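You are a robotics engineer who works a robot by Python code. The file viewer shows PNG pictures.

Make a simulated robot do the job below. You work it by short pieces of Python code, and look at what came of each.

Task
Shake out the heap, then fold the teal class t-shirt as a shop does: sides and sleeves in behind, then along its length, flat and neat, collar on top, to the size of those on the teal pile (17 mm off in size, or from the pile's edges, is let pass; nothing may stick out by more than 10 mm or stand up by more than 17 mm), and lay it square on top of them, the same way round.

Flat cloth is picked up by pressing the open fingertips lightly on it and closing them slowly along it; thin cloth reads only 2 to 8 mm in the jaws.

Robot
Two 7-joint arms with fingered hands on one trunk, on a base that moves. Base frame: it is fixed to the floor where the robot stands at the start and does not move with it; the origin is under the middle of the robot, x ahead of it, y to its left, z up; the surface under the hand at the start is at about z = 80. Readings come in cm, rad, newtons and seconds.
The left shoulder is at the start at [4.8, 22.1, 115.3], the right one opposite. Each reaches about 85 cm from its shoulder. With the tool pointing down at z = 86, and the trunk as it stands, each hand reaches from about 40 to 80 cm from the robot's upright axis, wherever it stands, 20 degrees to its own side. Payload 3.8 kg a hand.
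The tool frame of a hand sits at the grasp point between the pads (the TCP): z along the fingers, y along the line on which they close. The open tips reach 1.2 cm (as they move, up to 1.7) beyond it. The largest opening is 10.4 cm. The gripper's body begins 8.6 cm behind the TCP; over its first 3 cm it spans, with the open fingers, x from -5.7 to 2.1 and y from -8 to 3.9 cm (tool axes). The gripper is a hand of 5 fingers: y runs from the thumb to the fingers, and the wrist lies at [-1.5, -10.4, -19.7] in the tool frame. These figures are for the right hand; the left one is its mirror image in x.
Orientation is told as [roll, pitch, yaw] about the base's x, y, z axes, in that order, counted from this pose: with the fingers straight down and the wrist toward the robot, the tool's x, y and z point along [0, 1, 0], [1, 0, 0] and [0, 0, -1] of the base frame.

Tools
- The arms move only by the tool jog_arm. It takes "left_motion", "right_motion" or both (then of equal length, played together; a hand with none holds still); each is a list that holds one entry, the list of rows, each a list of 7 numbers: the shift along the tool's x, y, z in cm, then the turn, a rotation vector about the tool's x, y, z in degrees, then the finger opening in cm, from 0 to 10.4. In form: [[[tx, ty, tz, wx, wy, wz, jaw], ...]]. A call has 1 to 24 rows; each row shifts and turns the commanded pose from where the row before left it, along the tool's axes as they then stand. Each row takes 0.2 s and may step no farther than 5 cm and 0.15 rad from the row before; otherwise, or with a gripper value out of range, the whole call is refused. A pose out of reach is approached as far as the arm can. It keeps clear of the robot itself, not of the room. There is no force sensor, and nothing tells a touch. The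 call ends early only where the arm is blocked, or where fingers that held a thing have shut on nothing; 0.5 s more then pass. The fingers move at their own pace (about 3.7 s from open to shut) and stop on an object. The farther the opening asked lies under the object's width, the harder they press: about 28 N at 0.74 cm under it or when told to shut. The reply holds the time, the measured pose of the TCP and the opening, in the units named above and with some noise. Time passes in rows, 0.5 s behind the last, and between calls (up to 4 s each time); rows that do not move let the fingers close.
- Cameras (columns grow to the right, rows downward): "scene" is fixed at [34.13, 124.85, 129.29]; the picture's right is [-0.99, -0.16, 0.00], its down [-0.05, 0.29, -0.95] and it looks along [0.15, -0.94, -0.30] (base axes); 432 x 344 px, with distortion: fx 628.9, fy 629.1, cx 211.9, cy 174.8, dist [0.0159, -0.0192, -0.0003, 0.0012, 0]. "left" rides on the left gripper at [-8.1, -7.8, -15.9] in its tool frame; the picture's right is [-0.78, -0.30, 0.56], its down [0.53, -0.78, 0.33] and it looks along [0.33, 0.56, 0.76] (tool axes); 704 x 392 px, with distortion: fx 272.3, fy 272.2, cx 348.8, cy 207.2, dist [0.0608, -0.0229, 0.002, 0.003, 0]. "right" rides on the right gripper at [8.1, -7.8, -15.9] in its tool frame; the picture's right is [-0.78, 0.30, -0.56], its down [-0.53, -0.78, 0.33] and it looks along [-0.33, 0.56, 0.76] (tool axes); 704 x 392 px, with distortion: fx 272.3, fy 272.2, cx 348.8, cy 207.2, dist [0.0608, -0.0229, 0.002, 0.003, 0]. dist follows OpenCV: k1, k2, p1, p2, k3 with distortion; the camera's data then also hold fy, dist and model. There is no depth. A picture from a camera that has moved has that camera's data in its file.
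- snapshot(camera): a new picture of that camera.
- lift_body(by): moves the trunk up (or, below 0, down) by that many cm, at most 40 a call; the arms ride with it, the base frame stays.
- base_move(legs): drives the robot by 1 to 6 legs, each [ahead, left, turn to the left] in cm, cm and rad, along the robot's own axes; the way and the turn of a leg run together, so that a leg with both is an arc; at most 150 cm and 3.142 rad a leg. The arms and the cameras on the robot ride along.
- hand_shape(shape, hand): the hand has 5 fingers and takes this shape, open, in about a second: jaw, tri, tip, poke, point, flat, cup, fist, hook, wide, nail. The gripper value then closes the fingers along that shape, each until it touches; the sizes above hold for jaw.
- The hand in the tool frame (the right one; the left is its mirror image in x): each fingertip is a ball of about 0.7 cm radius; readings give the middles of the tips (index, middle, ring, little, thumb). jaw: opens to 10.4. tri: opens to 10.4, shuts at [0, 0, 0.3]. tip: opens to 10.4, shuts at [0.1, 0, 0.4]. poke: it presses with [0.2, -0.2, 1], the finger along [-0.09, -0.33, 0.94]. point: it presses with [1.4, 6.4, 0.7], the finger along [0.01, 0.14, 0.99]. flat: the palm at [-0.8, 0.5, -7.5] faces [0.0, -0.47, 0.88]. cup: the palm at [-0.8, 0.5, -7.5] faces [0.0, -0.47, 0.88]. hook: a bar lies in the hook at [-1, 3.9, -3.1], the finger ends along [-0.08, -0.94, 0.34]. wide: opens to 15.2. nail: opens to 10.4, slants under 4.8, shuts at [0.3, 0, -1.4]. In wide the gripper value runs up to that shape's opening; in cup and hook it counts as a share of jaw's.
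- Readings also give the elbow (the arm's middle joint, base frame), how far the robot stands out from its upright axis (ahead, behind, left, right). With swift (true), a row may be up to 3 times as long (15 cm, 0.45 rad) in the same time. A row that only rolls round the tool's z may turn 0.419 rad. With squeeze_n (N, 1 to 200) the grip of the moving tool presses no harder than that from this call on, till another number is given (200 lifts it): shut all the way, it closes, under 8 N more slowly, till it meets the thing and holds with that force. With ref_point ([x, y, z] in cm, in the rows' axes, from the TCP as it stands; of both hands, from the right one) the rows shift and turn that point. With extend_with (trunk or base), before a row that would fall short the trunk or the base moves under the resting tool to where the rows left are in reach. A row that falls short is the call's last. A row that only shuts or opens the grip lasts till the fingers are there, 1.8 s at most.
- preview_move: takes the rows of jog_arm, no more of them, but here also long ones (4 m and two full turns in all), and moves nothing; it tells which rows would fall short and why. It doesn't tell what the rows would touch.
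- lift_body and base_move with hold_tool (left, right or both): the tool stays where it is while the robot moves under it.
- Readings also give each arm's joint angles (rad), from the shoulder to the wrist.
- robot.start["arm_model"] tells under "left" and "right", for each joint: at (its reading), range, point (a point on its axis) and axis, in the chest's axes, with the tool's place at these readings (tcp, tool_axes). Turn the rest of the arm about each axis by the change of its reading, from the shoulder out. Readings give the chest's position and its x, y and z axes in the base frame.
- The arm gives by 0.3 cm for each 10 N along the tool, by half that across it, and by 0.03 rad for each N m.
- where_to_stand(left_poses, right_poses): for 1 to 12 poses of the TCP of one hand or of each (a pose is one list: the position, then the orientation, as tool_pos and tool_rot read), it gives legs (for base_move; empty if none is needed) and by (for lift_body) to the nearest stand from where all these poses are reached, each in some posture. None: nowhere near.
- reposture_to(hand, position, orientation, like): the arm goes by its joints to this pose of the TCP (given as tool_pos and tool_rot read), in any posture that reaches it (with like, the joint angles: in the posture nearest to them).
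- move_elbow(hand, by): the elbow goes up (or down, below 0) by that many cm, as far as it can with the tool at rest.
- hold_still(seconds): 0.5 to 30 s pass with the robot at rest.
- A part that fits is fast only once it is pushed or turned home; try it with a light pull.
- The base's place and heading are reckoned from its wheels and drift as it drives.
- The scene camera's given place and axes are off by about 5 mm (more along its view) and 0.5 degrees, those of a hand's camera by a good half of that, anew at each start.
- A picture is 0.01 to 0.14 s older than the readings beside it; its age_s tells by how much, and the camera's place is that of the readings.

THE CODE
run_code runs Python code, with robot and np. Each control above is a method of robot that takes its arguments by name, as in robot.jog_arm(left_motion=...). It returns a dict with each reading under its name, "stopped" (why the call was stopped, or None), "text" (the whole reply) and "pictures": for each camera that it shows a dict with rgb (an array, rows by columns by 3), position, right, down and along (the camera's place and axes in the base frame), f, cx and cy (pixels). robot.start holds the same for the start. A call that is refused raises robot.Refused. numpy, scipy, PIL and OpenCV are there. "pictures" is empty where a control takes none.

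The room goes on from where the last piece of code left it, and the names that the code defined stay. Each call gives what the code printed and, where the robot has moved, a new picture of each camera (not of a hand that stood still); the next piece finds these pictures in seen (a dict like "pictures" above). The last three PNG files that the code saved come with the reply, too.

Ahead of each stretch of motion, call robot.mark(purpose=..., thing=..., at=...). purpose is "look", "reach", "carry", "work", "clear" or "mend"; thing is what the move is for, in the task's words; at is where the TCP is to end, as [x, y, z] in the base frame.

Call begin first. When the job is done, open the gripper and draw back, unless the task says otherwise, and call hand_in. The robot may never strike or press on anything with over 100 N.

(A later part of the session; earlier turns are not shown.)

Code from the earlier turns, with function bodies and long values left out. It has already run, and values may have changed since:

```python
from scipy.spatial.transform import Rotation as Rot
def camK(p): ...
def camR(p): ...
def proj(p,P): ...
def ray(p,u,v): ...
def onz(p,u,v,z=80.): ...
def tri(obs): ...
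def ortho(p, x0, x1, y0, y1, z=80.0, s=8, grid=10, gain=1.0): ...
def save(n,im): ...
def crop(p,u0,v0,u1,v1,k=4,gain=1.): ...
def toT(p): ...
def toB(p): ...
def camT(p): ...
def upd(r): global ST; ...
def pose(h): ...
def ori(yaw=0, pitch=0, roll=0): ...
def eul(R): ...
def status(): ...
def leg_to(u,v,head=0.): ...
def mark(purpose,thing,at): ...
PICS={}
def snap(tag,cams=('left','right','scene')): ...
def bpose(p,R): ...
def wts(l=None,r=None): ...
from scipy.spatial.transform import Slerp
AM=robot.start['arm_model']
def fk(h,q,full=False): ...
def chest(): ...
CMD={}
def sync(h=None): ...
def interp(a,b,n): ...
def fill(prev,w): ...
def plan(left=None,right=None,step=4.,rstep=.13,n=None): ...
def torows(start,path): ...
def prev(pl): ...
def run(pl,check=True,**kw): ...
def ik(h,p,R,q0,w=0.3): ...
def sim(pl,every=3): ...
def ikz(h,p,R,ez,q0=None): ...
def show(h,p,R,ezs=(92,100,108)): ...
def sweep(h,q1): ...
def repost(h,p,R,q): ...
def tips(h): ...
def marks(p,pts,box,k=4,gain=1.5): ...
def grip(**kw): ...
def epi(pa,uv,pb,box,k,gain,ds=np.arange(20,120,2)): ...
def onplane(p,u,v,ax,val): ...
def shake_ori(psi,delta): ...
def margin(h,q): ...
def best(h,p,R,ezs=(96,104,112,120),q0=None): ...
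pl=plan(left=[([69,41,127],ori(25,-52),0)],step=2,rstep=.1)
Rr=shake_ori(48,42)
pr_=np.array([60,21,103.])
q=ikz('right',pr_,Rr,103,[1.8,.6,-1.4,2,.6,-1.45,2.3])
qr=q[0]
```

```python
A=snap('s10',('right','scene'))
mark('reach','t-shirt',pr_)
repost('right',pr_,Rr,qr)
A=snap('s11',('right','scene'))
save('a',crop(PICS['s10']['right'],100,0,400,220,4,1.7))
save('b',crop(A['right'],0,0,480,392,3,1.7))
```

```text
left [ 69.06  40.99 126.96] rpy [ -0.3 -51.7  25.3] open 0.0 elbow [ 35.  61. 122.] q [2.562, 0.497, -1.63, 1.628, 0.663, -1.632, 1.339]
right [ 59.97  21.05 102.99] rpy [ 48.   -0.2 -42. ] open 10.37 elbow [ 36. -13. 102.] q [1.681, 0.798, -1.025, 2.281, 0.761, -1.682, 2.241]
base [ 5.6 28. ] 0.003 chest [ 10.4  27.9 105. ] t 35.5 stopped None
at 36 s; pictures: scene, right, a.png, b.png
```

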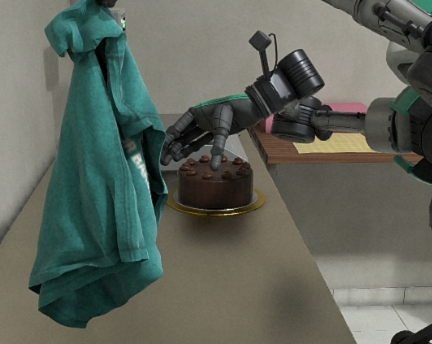

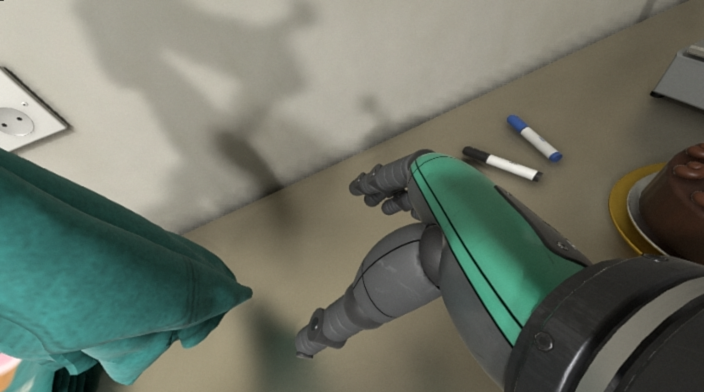

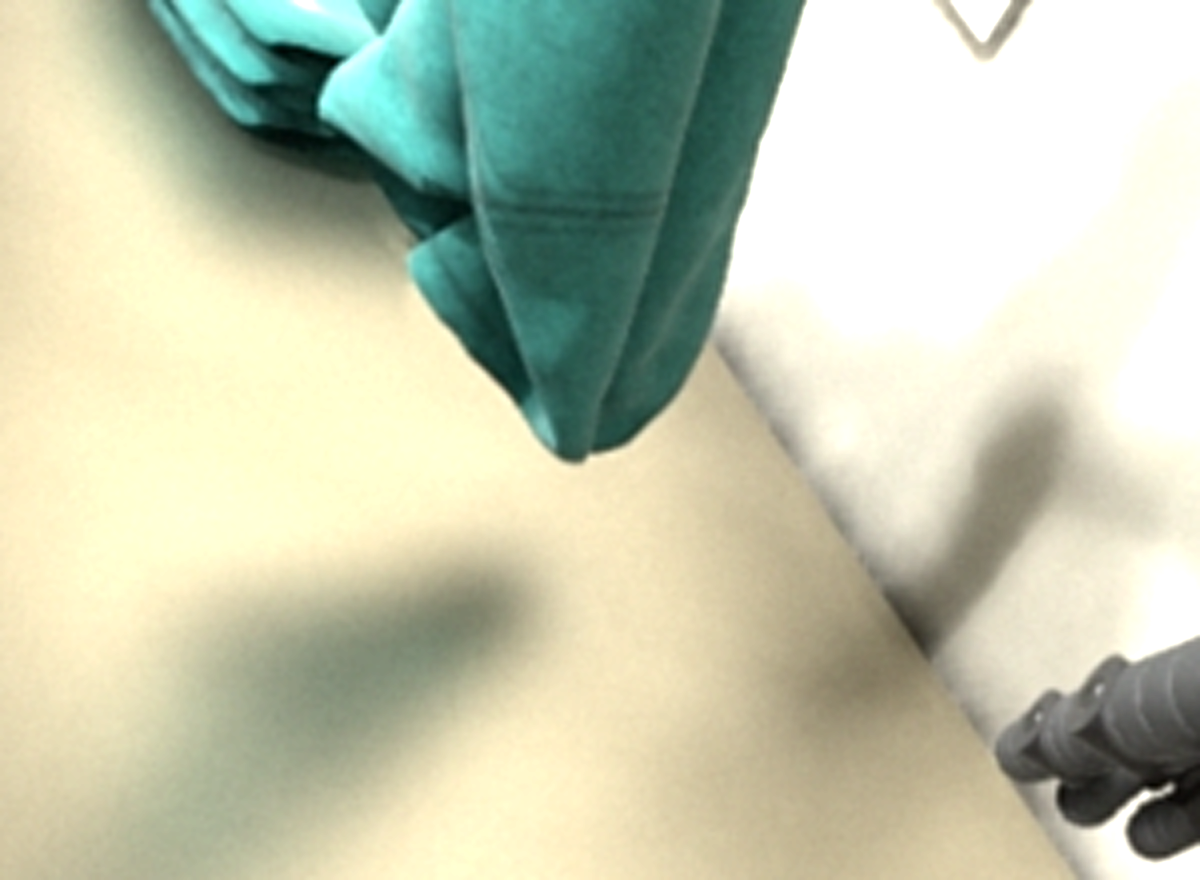

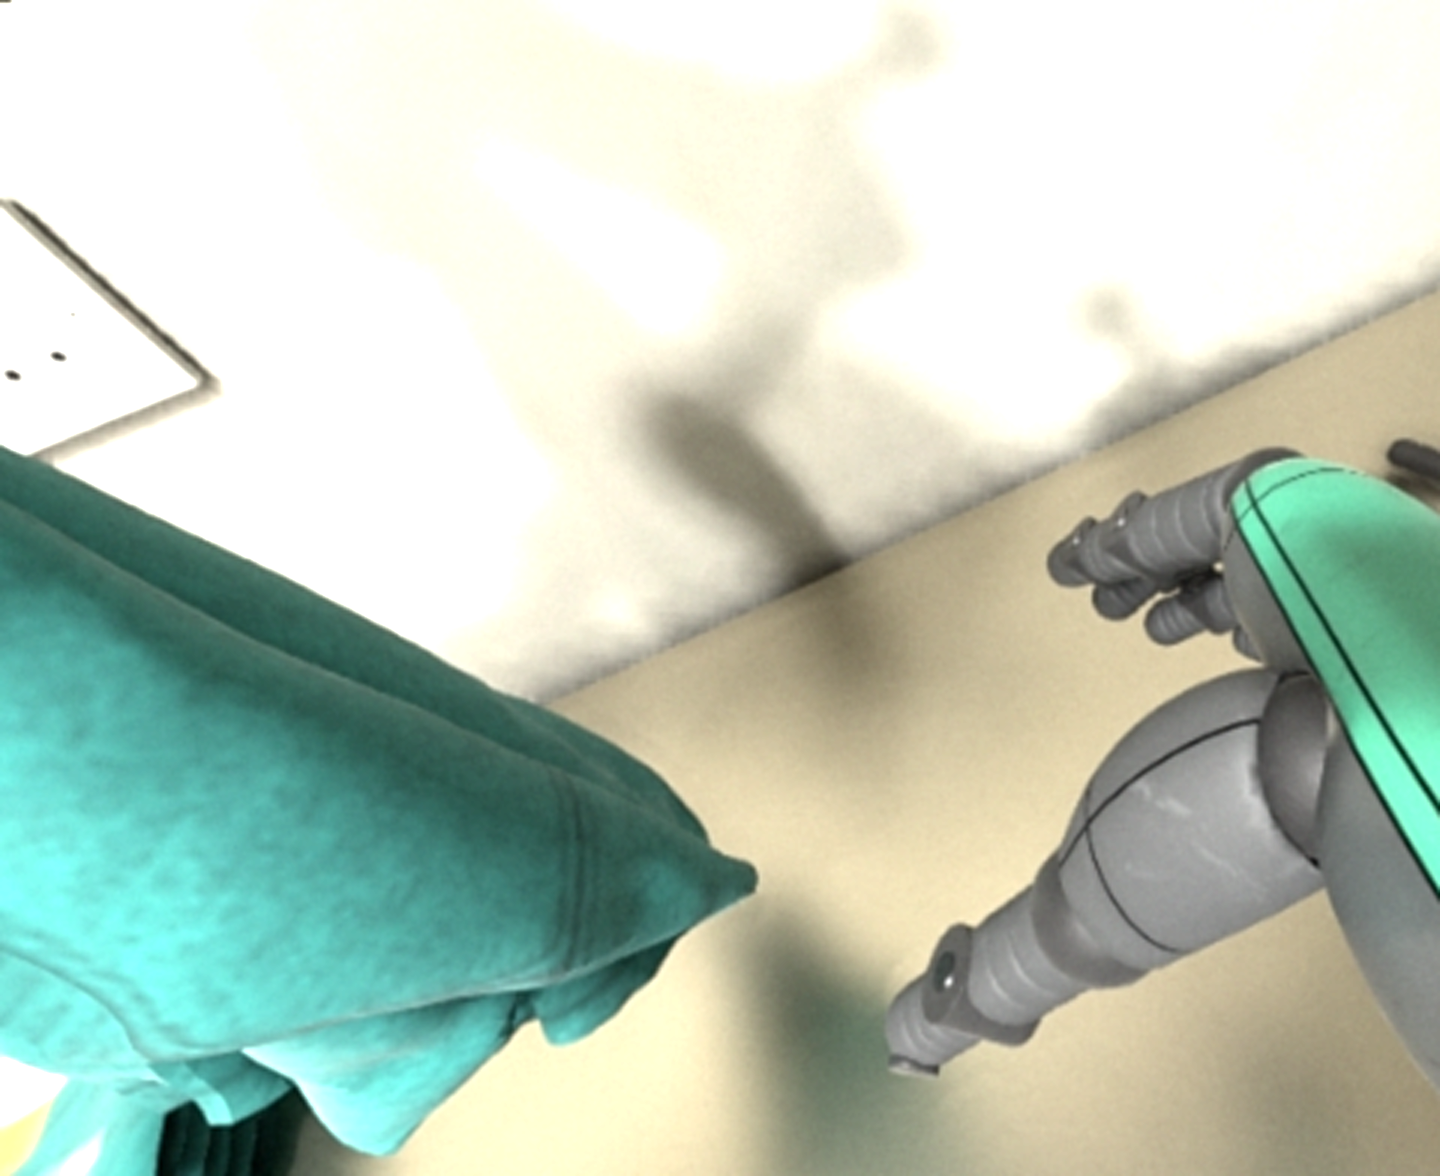

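```python
Ra,Rb=PICS['s10']['right'],PICS['s11']['right']
for a,b in [((221.7,52.5),(188.3,325)),((265.5,51.3),(186.7,256.7)),((243.7,115.5),(252.3,293.3)),((180,26),(129,384)),((202.5,65),(184,346))]:
    print(tri([(Ra,*a),(Rb,*b)]))
A=snap('s12',('right','scene'))
print(np.abs(A['right']['rgb'].astype(int)-Rb['rgb']).mean())
save('a',crop(A['right'],0,130,300,392,4,1.7))
save('b',crop(A['scene'],80,90,240,300,5,1.7))
```

```text
(array([64.3012778 , 35.56640193, 97.93349465]), [0.02836995950324295, 0.028369959503237157])
(array([ 68.80893818,  33.68121768, 100.90457437]), [0.07461029226756272, 0.07461029226756158])
(array([69.72512693, 32.90043568, 89.57863878]), [0.05165911272547249, 0.051659112725490106])
(array([63.00926949, 42.38268532, 95.67409104]), [0.21912245842520944, 0.21912245842521394])
(array([65.71145268, 39.69121288, 92.41268888]), [0.21190129497848134, 0.2119012949784429])
11.212565708101423
at 36 s; pictures: a.png, b.png
```

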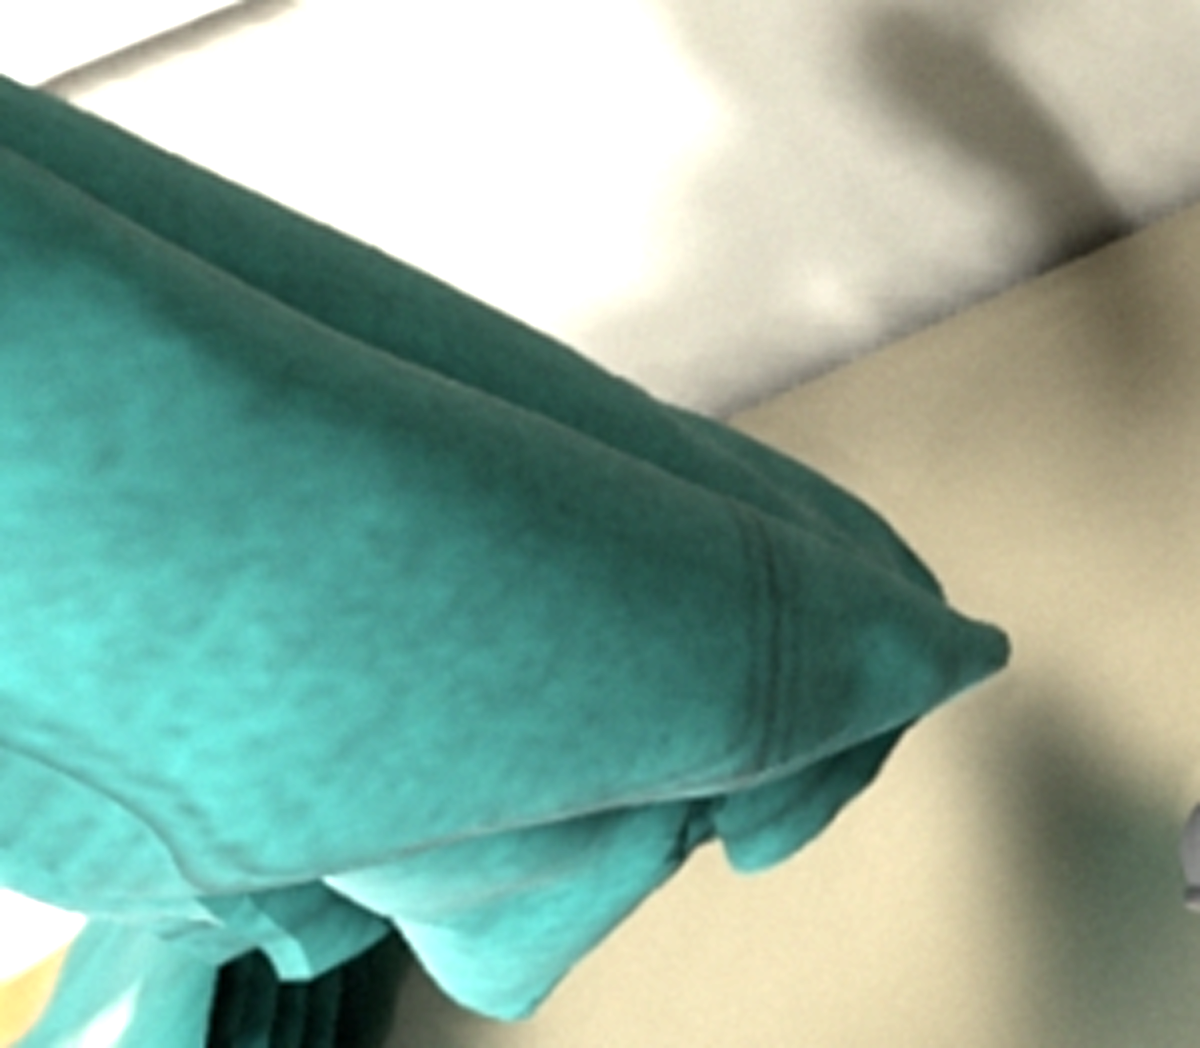

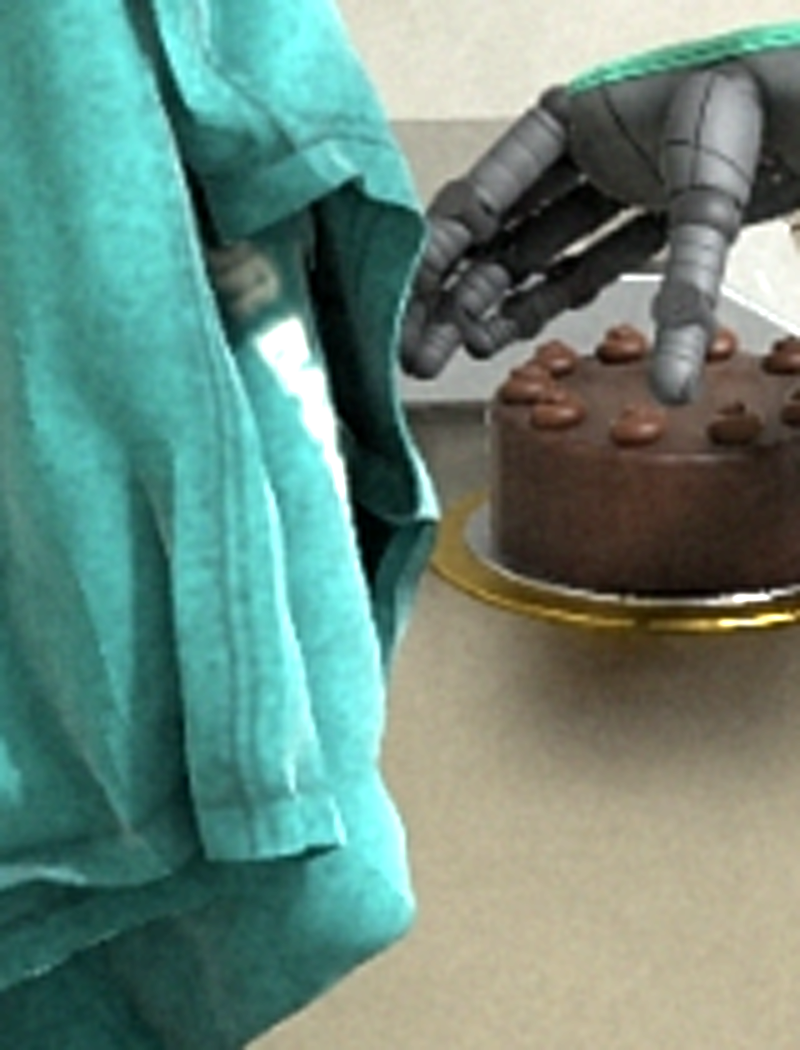

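```python
Rr=shake_ori(28,30)
mark('reach','t-shirt',[66.5,34.8,96])
pl=plan(right=[([59.5,33.8,99],Rr,4.2)],n=[9]); pl['right']=[(p,R,4.2) for p,R,j in pl['right']]
pl2=plan(right=[([59.5,33.8,99],Rr,4.2),([66.5,34.8,96],Rr,4.2)],n=[9,3]); sim(pl2); 
if prev(pl2):
    run(pl)
    A=snap('s13',('right','scene'))
    pts=np.vstack([tips('right'),[[64.3,35.6,97.9],[66.5,34.8,96]]])
    save('a',marks(A['right'],pts,(100,130,450,392),4,1.7))
    save('b',marks(A['scene'],pts,(100,90,260,300),5,1.7))
```

```text
right 2 [ 60.  25. 102.] e0.00 [ 1.69  0.61 -1.15  2.25  0.57 -1.83  2.44] elb [ 40.  -9. 101.] wr [ 40.  22. 113.]
right 5 [ 60.  30. 100.] e0.00 [ 1.7   0.41 -1.26  2.16  0.41 -1.97  2.62] elb [ 42.  -3. 101.] wr [ 40.  28. 110.]
right 8 [60. 34. 99.] e0.01 [ 1.94  0.23 -1.53  2.02  0.55 -1.99  2.98] elb [ 43.   2. 107.] wr [ 39.  35. 108.]
right 11 [66. 35. 96.] e0.00 [ 1.9   0.2  -1.6   1.79  0.48 -1.78  2.94] elb [ 43.   3. 105.] wr [ 46.  36. 105.]
preview 12 rows: ok
preview 9 rows: ok
right err [ 0.02  0.   -0.04] 0.3 tips [[0.61, 2.77, 0.46], [-1.13, 2.85, 0.44], [-2.68, 2.94, -0.01], [-4.17, 3.11, -1.2], [0.01, -2.77, 0.27]]
left [ 69.12  41.01 126.94] rpy [ -0.2 -51.6  25.3] open 0.0 elbow [ 35.  61. 122.] q [2.56, 0.497, -1.63, 1.63, 0.663, -1.632, 1.339]
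right [59.52 33.8  98.96] rpy [ 59.7   0.1 -62. ] open 4.22 elbow [ 43.   2. 105.] q [1.885, 0.23, -1.491, 2.019, 0.504, -2.011, 2.936]
base [ 5.6 28. ] 0.003 chest [ 10.4  27.9 105.1] t 38.3 stopped None
at 38 s; pictures: scene, right, a.png, b.png
```

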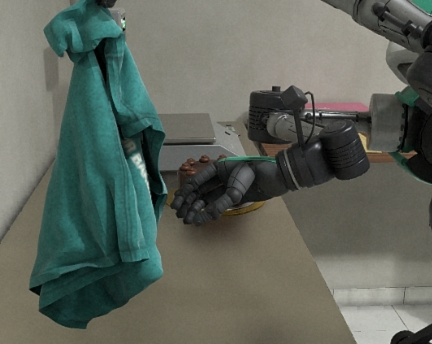

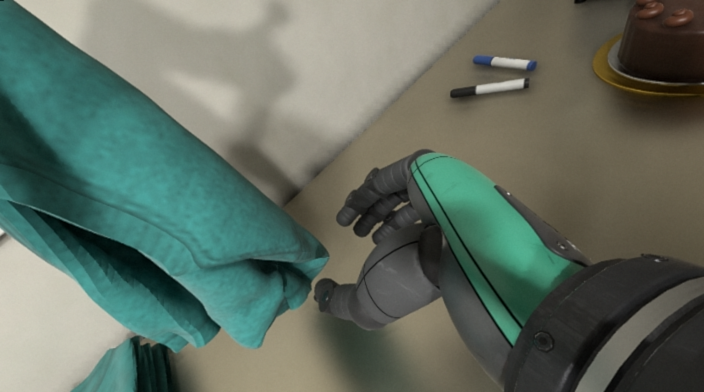

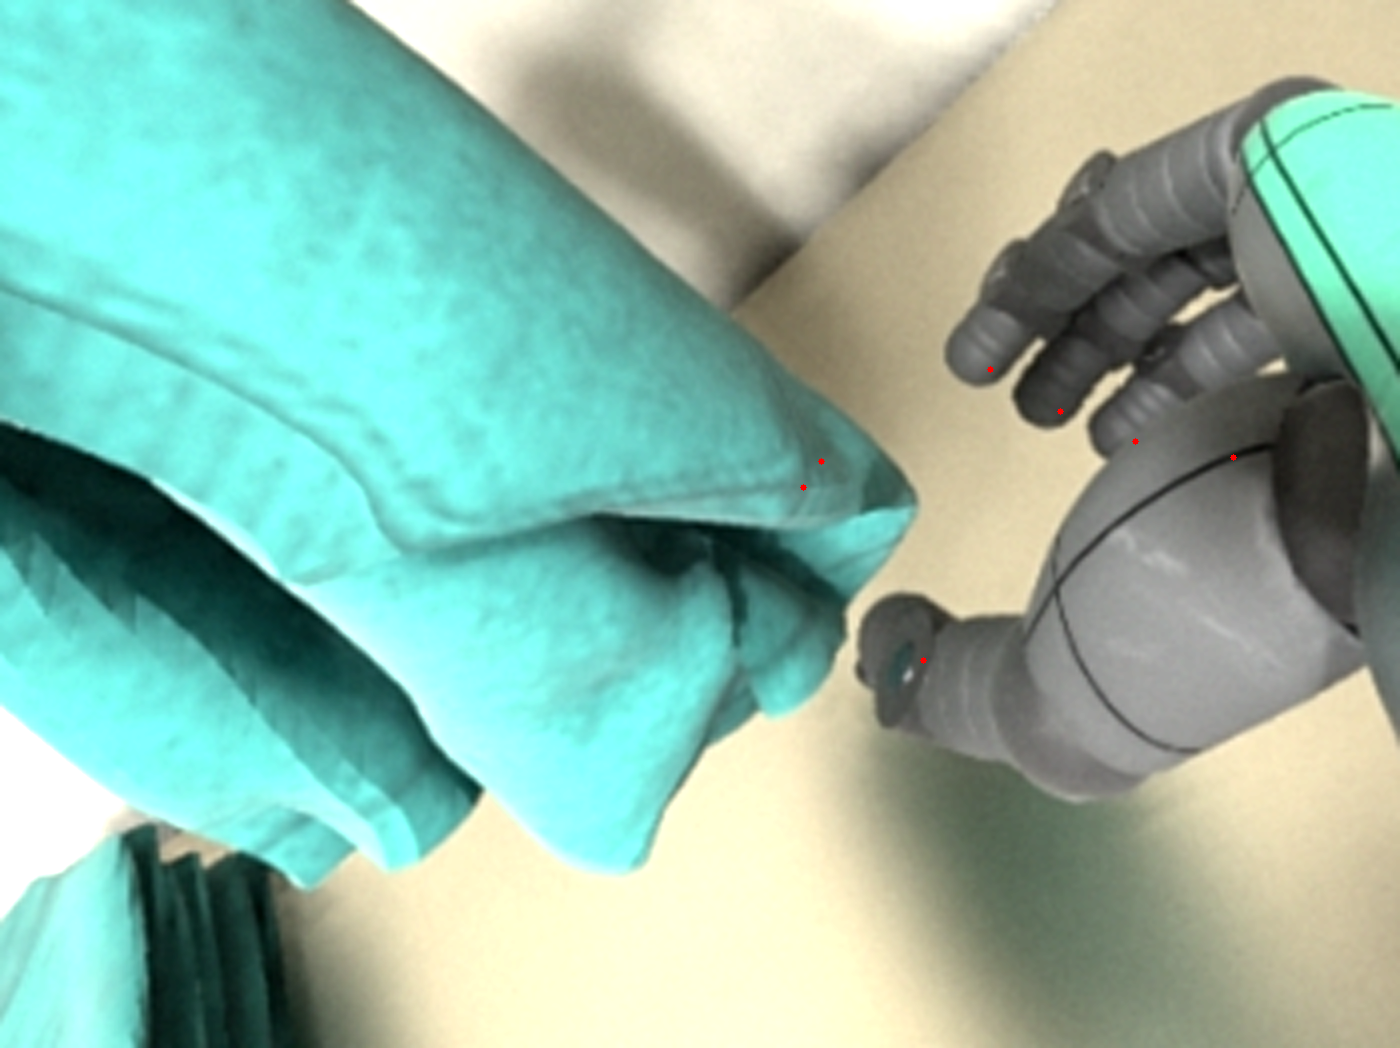

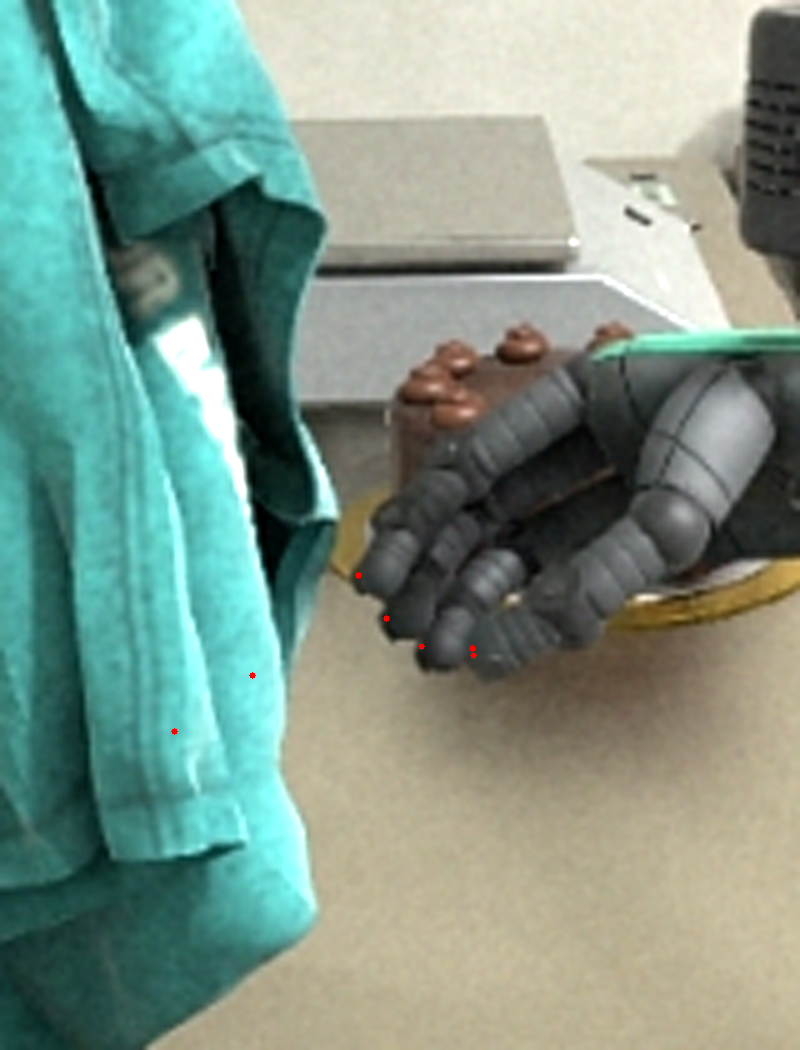

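```python
pl=plan(right=[([63.5,35.2,96.8],Rr,4.2),([67,35.3,95.8],Rr,4.2)],step=[3,2])
run(pl)
A=snap('s14',('right','scene'))
save('a',marks(A['right'],tips('right'),(100,130,450,392),4,1.6))
```

```text
preview 4 rows: ok
right err [-0.02 -0.01 -0.02] 0.5 tips [[0.61, 2.77, 0.46], [-1.13, 2.85, 0.44], [-2.68, 2.94, -0.01], [-4.17, 3.11, -1.2], [0.01, -2.77, 0.27]]
left [ 69.09  41.   126.94] rpy [ -0.2 -51.6  25.3] open 0.0 elbow [ 35.  61. 122.] q [2.559, 0.497, -1.632, 1.63, 0.661, -1.632, 1.34]
right [66.98 35.29 95.78] rpy [ 59.5   0.1 -61.9] open 4.22 elbow [ 44.   3. 104.] q [1.848, 0.188, -1.562, 1.759, 0.431, -1.784, 2.889]
base [ 5.6 28. ] 0.003 chest [ 10.3  27.9 105.1] t 40.4 stopped None
at 40 s; pictures: scene, right, a.png
```

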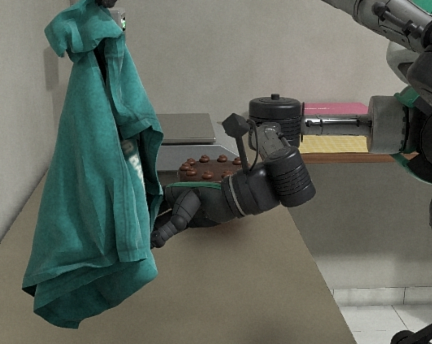

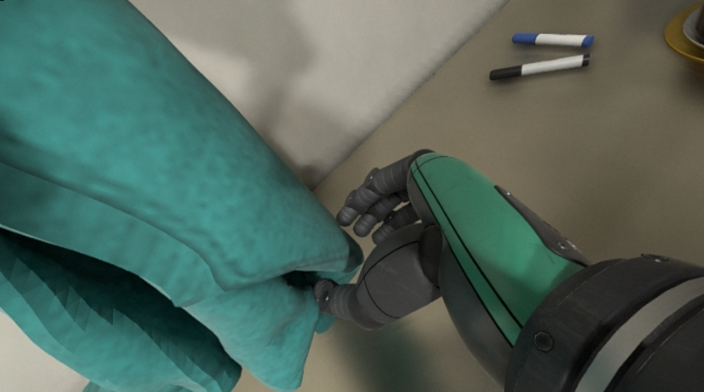

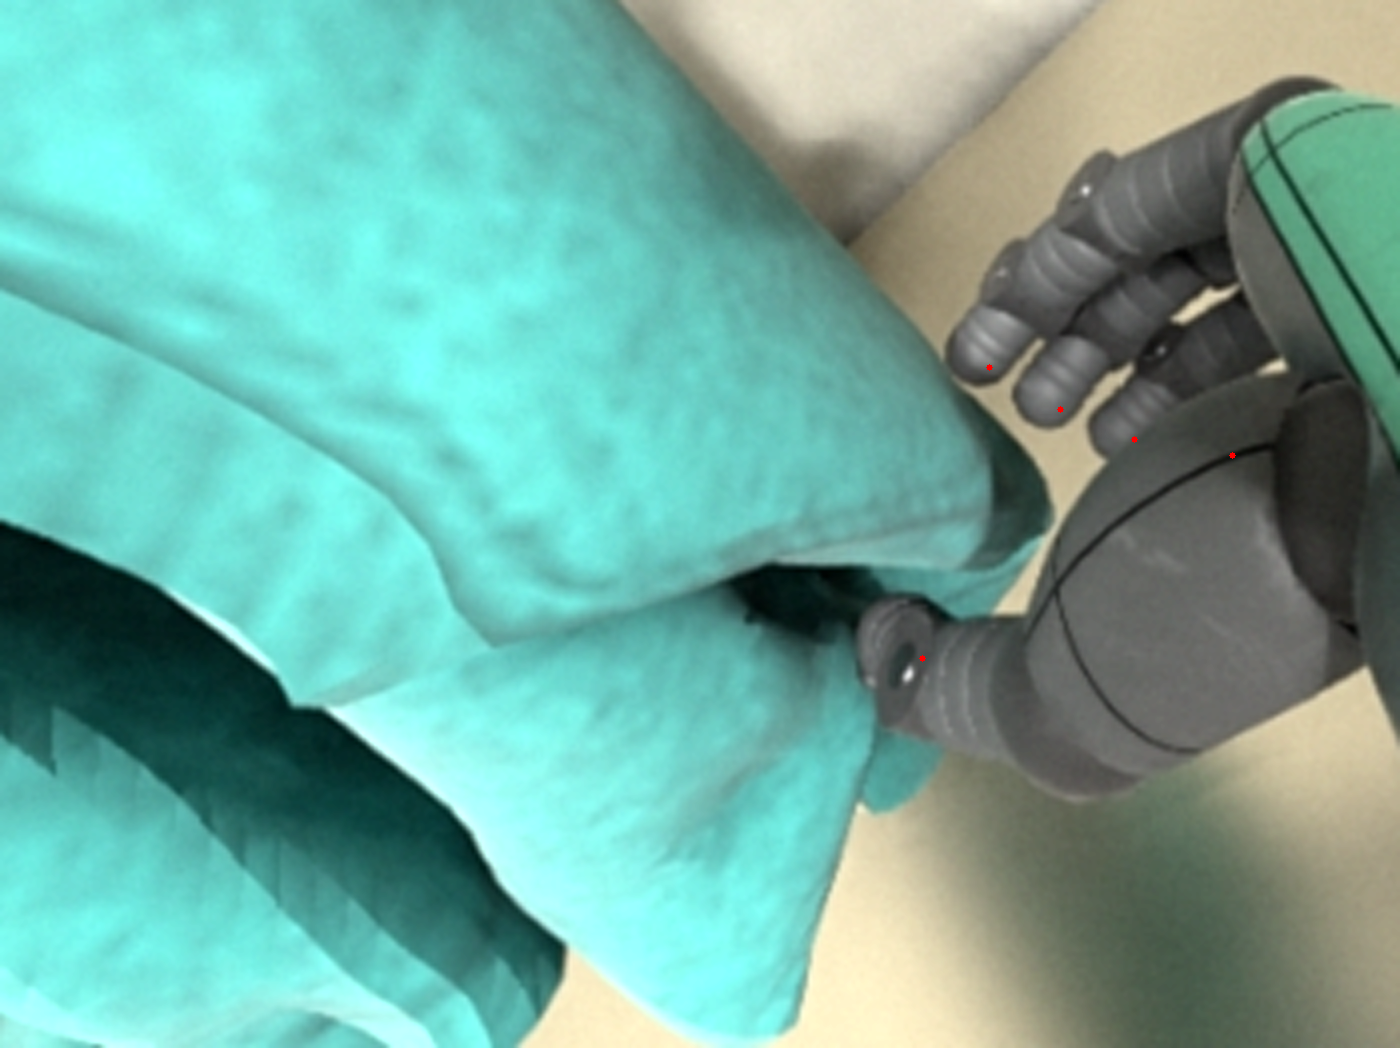

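```python
grip(right=0)
A=snap('s15',('right','scene'))
save('a',marks(A['right'],tips('right'),(100,130,450,392),4,1.6))
```

```text
right err [ 0.03 -0.   -0.06] 0.4 tips [[0.66, 0.39, 0.51], [-1.24, 0.06, 0.43], [-2.74, -0.14, 0.09], [-4.24, 0.23, -1.2], [0.0, -0.74, 0.27]]
left [ 69.11  41.01 126.93] rpy [ -0.2 -51.6  25.3] open 0.0 elbow [ 35.  61. 122.] q [2.56, 0.497, -1.632, 1.63, 0.661, -1.632, 1.34]
right [67.03 35.3  95.74] rpy [ 59.6   0.1 -61.9] open 0.0 elbow [ 44.   3. 104.] q [1.848, 0.188, -1.562, 1.759, 0.431, -1.782, 2.89]
base [ 5.6 28. ] 0.003 chest [ 10.4  27.9 105.1] t 44.5 stopped None
at 45 s; pictures: scene, right, a.png
```

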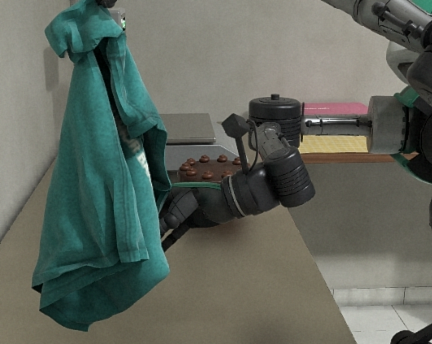

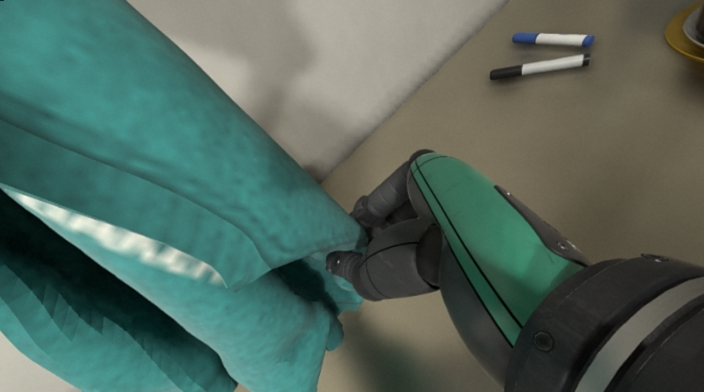

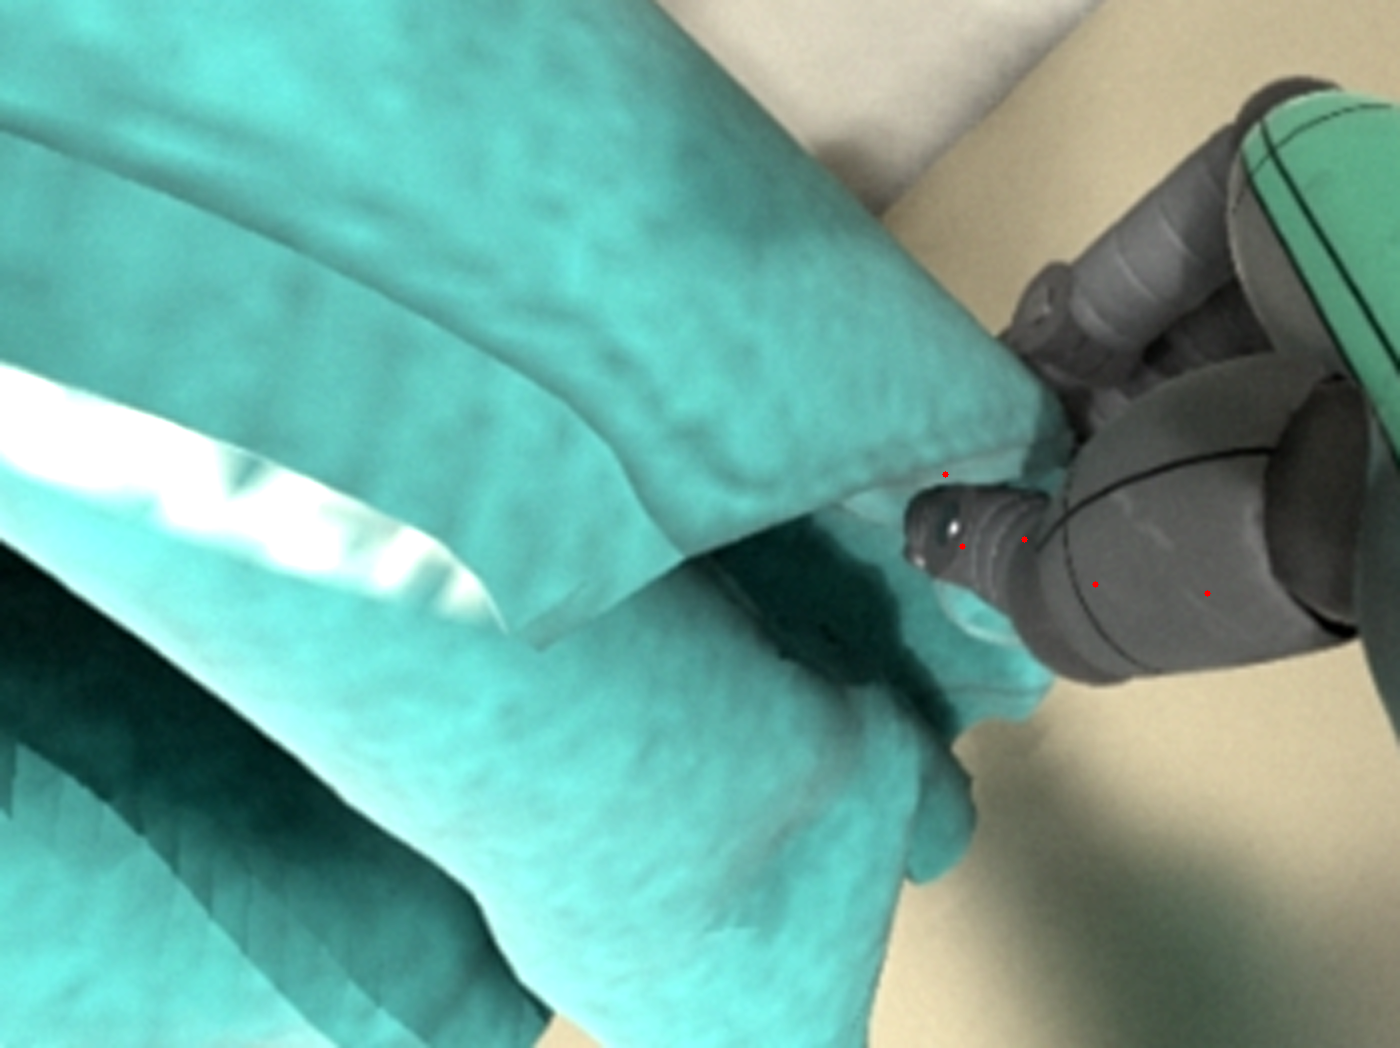

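```python
pL0,RL0,_=CMD['left'];pR0,RR0,_=CMD['right']
pL1=np.array([64,45,124.]);RL1=ori(-12,-45);RR1=ori(12,-45)
N=16;pl={'left':[],'right':[]}
d0=pR0-pL0;th0=np.arctan2(-d0[1],-d0[2])
sL=Slerp([0,1],Rot.from_matrix([RL0,RL1]));sR=Slerp([0,1],Rot.from_matrix([RR0,RR1]))
for i in range(1,N+1):
    t=i/N; t=0.6*t+0.4*(3*t*t-2*t**3)
    pL=pL0+(pL1-pL0)*t; th=th0+(np.pi/2-th0)*t; d=31.7-1.7*min(1,3*t)
    pl['left'].append((pL,sL(t).as_matrix(),0)); pl['right'].append((pL+[d0[0]*(1-t),-d*np.sin(th),-d*np.cos(th)],sR(t).as_matrix(),0))
sim(pl,4)
mark('work','heap',pl['right'][-1][0])
run(pl)
A=snap('s16')
```

```text
left 3 [ 68.  42. 126.] e0.00 [ 2.55  0.64 -1.59  1.76  0.71 -1.52  1.29] elb [ 33.  65. 120.] wr [ 47.  37. 131.]
left 7 [ 66.  43. 126.] e0.00 [ 2.53  0.81 -1.54  1.88  0.81 -1.34  1.19] elb [ 31.  69. 118.] wr [ 45.  42. 131.]
left 11 [ 65.  44. 125.] e0.00 [ 2.51  0.97 -1.49  1.95  0.96 -1.15  1.05] elb [ 29.  73. 116.] wr [ 44.  47. 131.]
left 15 [ 64.  45. 124.] e0.00 [ 2.48  1.07 -1.46  1.96  1.11 -1.02  0.89] elb [ 27.  74. 114.] wr [ 43.  51. 131.]
right 3 [66. 28. 99.] e0.00 [ 1.98  0.48 -1.62  2.03  0.43 -1.69  2.62] elb [ 41.  -5. 108.] wr [ 45.  28. 107.]
right 7 [ 66.  20. 106.] e0.00 [ 2.18  0.84 -1.62  2.21  0.51 -1.43  2.14] elb [ 35. -14. 111.] wr [ 44.  18. 113.]
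right 11 [ 65.  15. 116.] e0.00 [ 2.38  1.02 -1.55  2.15  0.78 -1.16  1.51] elb [ 30. -17. 113.] wr [ 44.  11. 122.]
right 15 [ 64.  15. 124.] e0.00 [ 2.51  0.97 -1.49  1.96  1.06 -1.06  1.  ] elb [ 29. -17. 116.] wr [ 43.   9. 131.]
preview 16 rows: ok
left err [ 0.16  0.04 -0.05] 0.5 tips [[-0.83, 0.88, 0.61], [1.03, -0.54, 0.1], [2.71, 0.03, 0.11], [4.25, 0.06, -1.22], [0.0, -0.03, 0.22]]
right err [ 0.1  -0.15 -0.09] 0.5 tips [[0.66, 0.39, 0.51], [-1.06, 0.03, 0.41], [-2.74, -0.14, 0.09], [-4.24, 0.23, -1.2], [0.07, -0.61, 0.27]]
left [ 64.16  45.04 123.95] rpy [ -0.7 -44.8 -11.5] open 0.0 elbow [ 27.  74. 114.] q [2.485, 1.072, -1.459, 1.953, 1.121, -1.018, 0.892]
right [ 64.1   14.85 123.91] rpy [  0.4 -44.7  11.9] open 0.0 elbow [ 29. -17. 116.] q [2.531, 0.976, -1.508, 1.953, 1.073, -1.049, 0.998]
base [ 5.6 28. ] 0.003 chest [ 10.4  27.9 105. ] t 48.3 stopped None
at 48 s; pictures: scene, right, left
```

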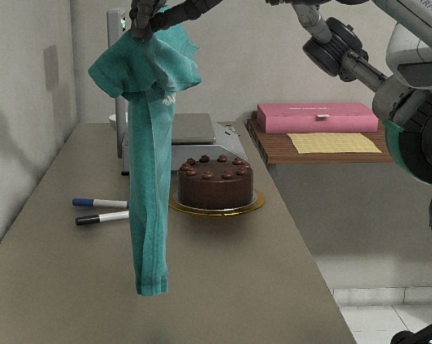

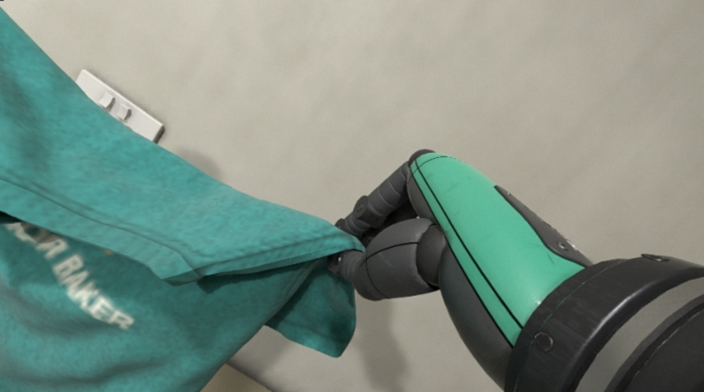

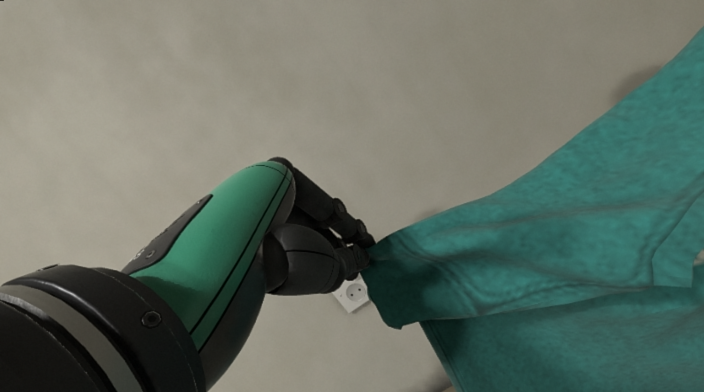

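```python
mark('work','heap',[66,45.7,124])
def both(u,z,half,pit,yaw=12,vc=30,jaw=0):
    return (np.array([u,vc+half,z]),ori(-yaw,pit),jaw),(np.array([u,vc-half,z]),ori(yaw,pit),jaw)
seq=[(65,129,15.6,-50),(65,129,15.6,-50),(67,119,15.7,-42),(67,119,15.7,-42),(65,129,15.7,-50),(65,129,15.7,-50),(67,119,15.7,-42),(67,119,15.7,-42),(68,123,15.7,-48)]
pl={'left':[both(*s_)[0] for s_ in seq],'right':[both(*s_)[1] for s_ in seq]}
run(pl,swift=True)
A=snap('s17')
save('a',crop(A['scene'],40,0,260,344,3,1.5))
```

```text
preview 9 rows: ok
left err [ 0.07  0.01 -0.07] 0.4 tips [[-0.83, 0.88, 0.61], [1.03, -0.54, 0.1], [2.71, 0.03, 0.11], [4.25, 0.06, -1.22], [0.0, -0.03, 0.22]]
right err [ 0.07 -0.09 -0.05] 0.4 tips [[0.66, 0.39, 0.51], [-1.11, 0.14, 0.49], [-2.74, -0.14, 0.09], [-4.24, 0.23, -1.2], [0.07, -0.61, 0.27]]
left [ 68.07  45.71 122.93] rpy [ -0.5 -47.8 -11.5] open 0.0 elbow [ 28.  74. 113.] q [2.414, 1.052, -1.491, 1.89, 1.007, -0.899, 0.915]
right [ 68.07  14.21 122.95] rpy [  0.6 -47.9  11.5] open 0.0 elbow [ 30. -16. 115.] q [2.449, 0.962, -1.529, 1.894, 0.944, -0.942, 1.028]
base [ 5.6 28. ] 0.003 chest [ 10.3  27.9 105.1] t 51.0 stopped None
at 51 s; pictures: scene, right, left, a.png
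```

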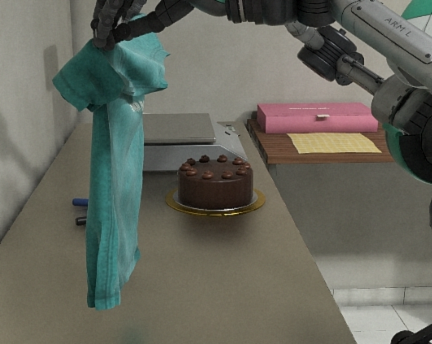

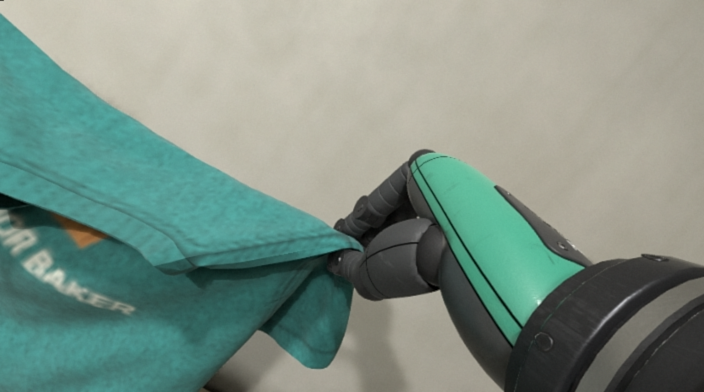

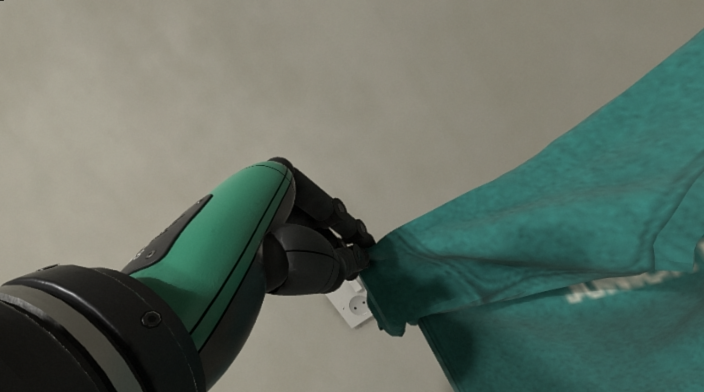

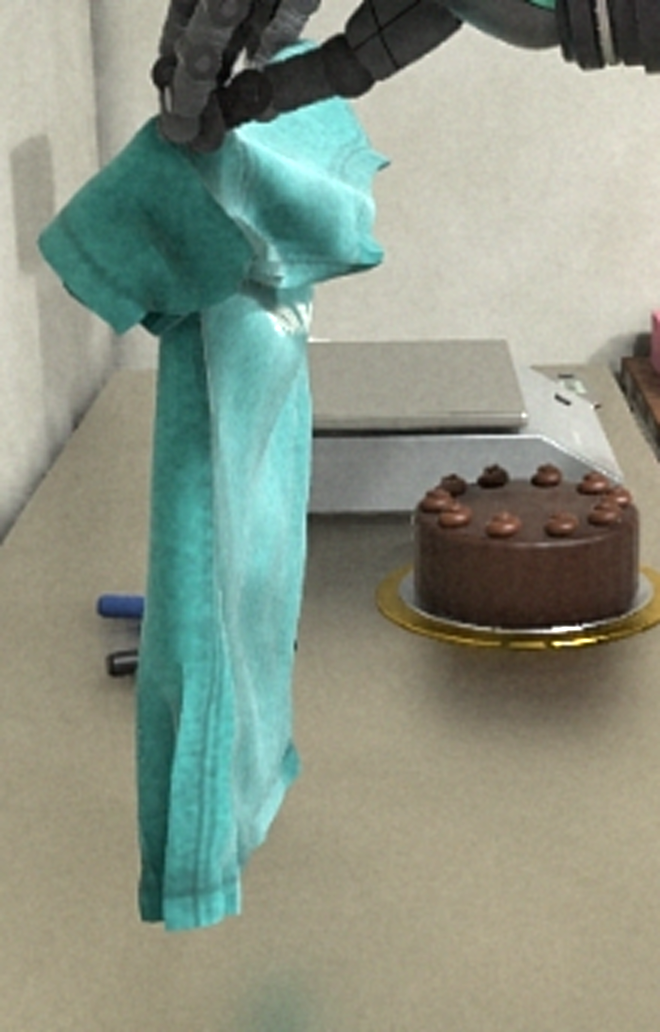

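```python
seq=[(80,120,15.7,-56),(87,116.5,15.7,-60),(87,115,15.7,-60),(84.5,111.5,15.7,-58),(76,103,15.7,-48),(64,92,15.7,-32),(56,87.5,15.7,-20),(52,86,15.7,-14)]
pl=plan(left=[both(*s_)[0] for s_ in seq],right=[both(*s_)[1] for s_ in seq],step=[3,2,.75,2,3,3,3,2.2])
sim(pl,5); prev(pl)
```

```text
left 4 [ 80.  46. 120.] e0.00 [ 2.2   0.87 -1.52  1.57  0.65 -0.58  1.06] elb [ 34.  70. 111.] wr [ 59.  52. 122.]
left 9 [ 87.  46. 116.] e0.00 [ 2.    0.72 -1.44  1.3   0.35 -0.4   1.2 ] elb [ 38.  67. 108.] wr [ 65.  52. 117.]
left 14 [ 83.  46. 110.] e0.00 [ 1.9   0.87 -1.42  1.57  0.28 -0.52  1.26] elb [ 35.  70. 106.] wr [ 61.  52. 112.]
left 19 [ 74.  46. 101.] e0.00 [ 1.86  1.09 -1.48  1.96  0.37 -0.69  1.26] elb [ 30.  75. 104.] wr [ 53.  52. 108.]
left 24 [64. 46. 92.] e0.00 [ 1.81  1.28 -1.56  2.28  0.46 -0.85  1.24] elb [ 25.  77. 104.] wr [ 45.  51. 103.]
left 29 [54. 46. 87.] e0.66 [ 1.68  1.4  -1.46  2.49  0.71 -1.03  1.12] elb [ 22.  78. 103.] wr [ 40.  51. 103.]
left 30 [52. 46. 86.] e1.67 [ 1.38  1.38 -1.14  2.49  0.79 -1.1   1.04] elb [ 22.  78. 101.] wr [ 40.  50. 103.]
right 4 [ 80.  14. 120.] e0.00 [ 2.23  0.79 -1.56  1.57  0.57 -0.64  1.17] elb [ 35. -13. 113.] wr [ 59.   8. 122.]
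right 9 [ 87.  14. 116.] e0.00 [ 2.04  0.65 -1.5   1.31  0.27 -0.47  1.32] elb [ 39. -10. 109.] wr [ 65.   8. 117.]
right 14 [ 83.  14. 110.] e0.00 [ 1.96  0.79 -1.5   1.58  0.22 -0.59  1.37] elb [ 37. -13. 107.] wr [ 61.   8. 112.]
right 19 [ 74.  14. 101.] e0.00 [ 1.93  0.99 -1.56  1.96  0.32 -0.79  1.36] elb [ 33. -17. 106.] wr [ 53.   8. 108.]
right 24 [64. 14. 92.] e0.00 [ 1.89  1.15 -1.64  2.28  0.42 -0.96  1.35] elb [ 29. -20. 104.] wr [ 45.   9. 103.]
right 29 [54. 14. 87.] e0.51 [ 1.88  1.23 -1.66  2.49  0.65 -1.13  1.28] elb [ 27. -21. 104.] wr [ 39.  10. 103.]
right 30 [52. 14. 86.] e1.49 [ 1.84  1.22 -1.61  2.49  0.73 -1.18  1.25] elb [ 27. -21. 104.] wr [ 39.  10. 103.]
preview 31 rows: left hand would fall short: row 24 (row 24: joint 4 at its end (1 is at the shoulder); short by 2.4 cm and 0.052 rad; the last pose is in reach with the trunk moved by 5.0 cm; with extend_with the robot looks for a place from which the rows are in reach)
right hand would fall short: row 24 (row 24: joint 4 at its end (1 is at the shoulder); short by 2.2 cm and 0.052 rad; the last pose is in reach with the trunk moved by 5.0 cm; with extend_with the robot looks for a place from which the rows are in reach)
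left fingertips at the last pose, as now bent (base frame): [[41.5, 55.2, 85.6], [40.0, 57.0, 85.7], [40.6, 58.7, 85.9], [40.4, 60.3, 87.2], [40.7, 56.0, 85.8]]
right fingertips at the last pose, as now bent (base frame): [[47.7, 26.3, 85.6], [48.2, 24.6, 85.5], [48.6, 23.0, 85.9], [49.2, 21.6, 87.2], [47.1, 25.3, 85.5]]
at 53 s; pictures: scene
```

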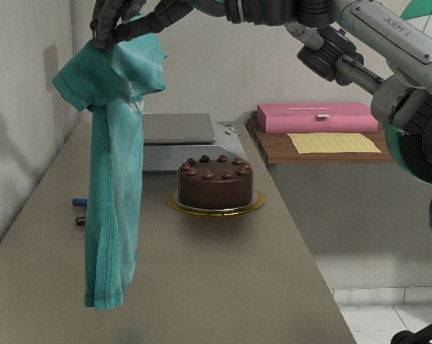

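```python
mark('work','t-shirt',[51,45.7,86])
r=upd(robot.lift_body(by=6)); sync(); status()
seq=[(80,121,15.7,-56),(87,116.5,15.7,-60),(87,115,15.7,-60),(84.5,111.5,15.7,-58),(76,103,15.7,-48),(64,92,15.7,-30),(56,87.5,15.7,-15),(51,86,15.7,-5)]
pl=plan(left=[both(*s_)[0] for s_ in seq],right=[both(*s_)[1] for s_ in seq],step=[3.2,2,.75,2,3,3,3,2.2])
if prev(pl):
    k=[i for i,w in enumerate(pl['left']) if abs(w[0][2]-115)<1e-6][0]+1
    run({h:pl[h][:k] for h in pl},check=False); A=snap('s18',('scene',)); save('a',crop(A['scene'],0,0,260,344,2,1.5))
    run({h:pl[h][k:] for h in pl},check=False)
    A=snap('s19')
    save('b',np.hstack([ortho(A['left'],35,97,0,62,s=12,gain=1.5),ortho(A['right'],35,97,0,62,s=12,gain=1.3)]))
```

```text
left [ 68.24  45.72 128.76] rpy [ -0.4 -47.8 -11.5] open 0.0 elbow [ 33.  70. 111.] q [1.656, 0.824, -0.717, 1.831, 0.787, -1.138, 0.628]
right [ 68.32  14.17 128.76] rpy [  0.5 -48.   11.6] open 0.0 elbow [ 35. -12. 112.] q [1.686, 0.735, -0.761, 1.833, 0.7, -1.189, 0.696]
base [ 5.6 28. ] 0.003 chest [  7.9  27.9 111.7] t 54.5 stopped None
preview 33 rows: ok
left err [-0.14 -0.06  0.28] 0.4 tips [[-0.83, 0.88, 0.61], [1.03, -0.54, 0.1], [2.71, 0.03, 0.11], [4.25, 0.06, -1.22], [0.0, -0.03, 0.22]]
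right err [-0.22  0.02  0.14] 0.4 tips [[0.66, 0.39, 0.51], [-1.11, 0.14, 0.49], [-2.74, -0.14, 0.09], [-4.24, 0.23, -1.2], [0.07, -0.61, 0.27]]
left [ 86.86  45.64 115.28] rpy [  0.1 -60.  -12.5] open 0.0 elbow [ 37.  63. 104.] q [1.407, 0.538, -0.791, 1.237, 0.344, -0.384, 0.639]
right [ 86.78  14.32 115.14] rpy [ -0.7 -59.8  12.6] open 0.0 elbow [ 38.  -6. 104.] q [1.415, 0.475, -0.822, 1.253, 0.183, -0.447, 0.775]
base [ 5.6 28. ] 0.003 chest [  7.8  27.9 111.7] t 58.1 stopped None
left err [-0.1   0.05  0.24] 0.3 tips [[-0.83, 0.88, 0.61], [1.03, -0.54, 0.1], [2.71, 0.03, 0.11], [4.25, 0.06, -1.22], [0.02, 0.1, 0.14]]
right err [-0.4  -0.07  0.26] 0.5 tips [[0.68, 0.52, 0.47], [-1.11, 0.14, 0.49], [-2.74, -0.14, 0.09], [-4.24, 0.23, -1.2], [-0.01, -0.49, 0.18]]
left [50.9  45.75 86.24] rpy [  0.1  -5.1 -12.3] open 0.0 elbow [ 20.  76. 101.] q [0.757, 1.192, -0.749, 2.4, 0.698, -1.215, 0.888]
right [50.6  14.23 86.26] rpy [-0.3 -4.6 12. ] open 0.0 elbow [ 24. -18.  99.] q [0.862, 1.037, -0.867, 2.396, 0.614, -1.363, 0.951]
base [ 5.6 28. ] 0.003 chest [  7.9  27.9 111.6] t 63.4 stopped None
at 63 s; pictures: scene, right, left, a.png, b.png
```

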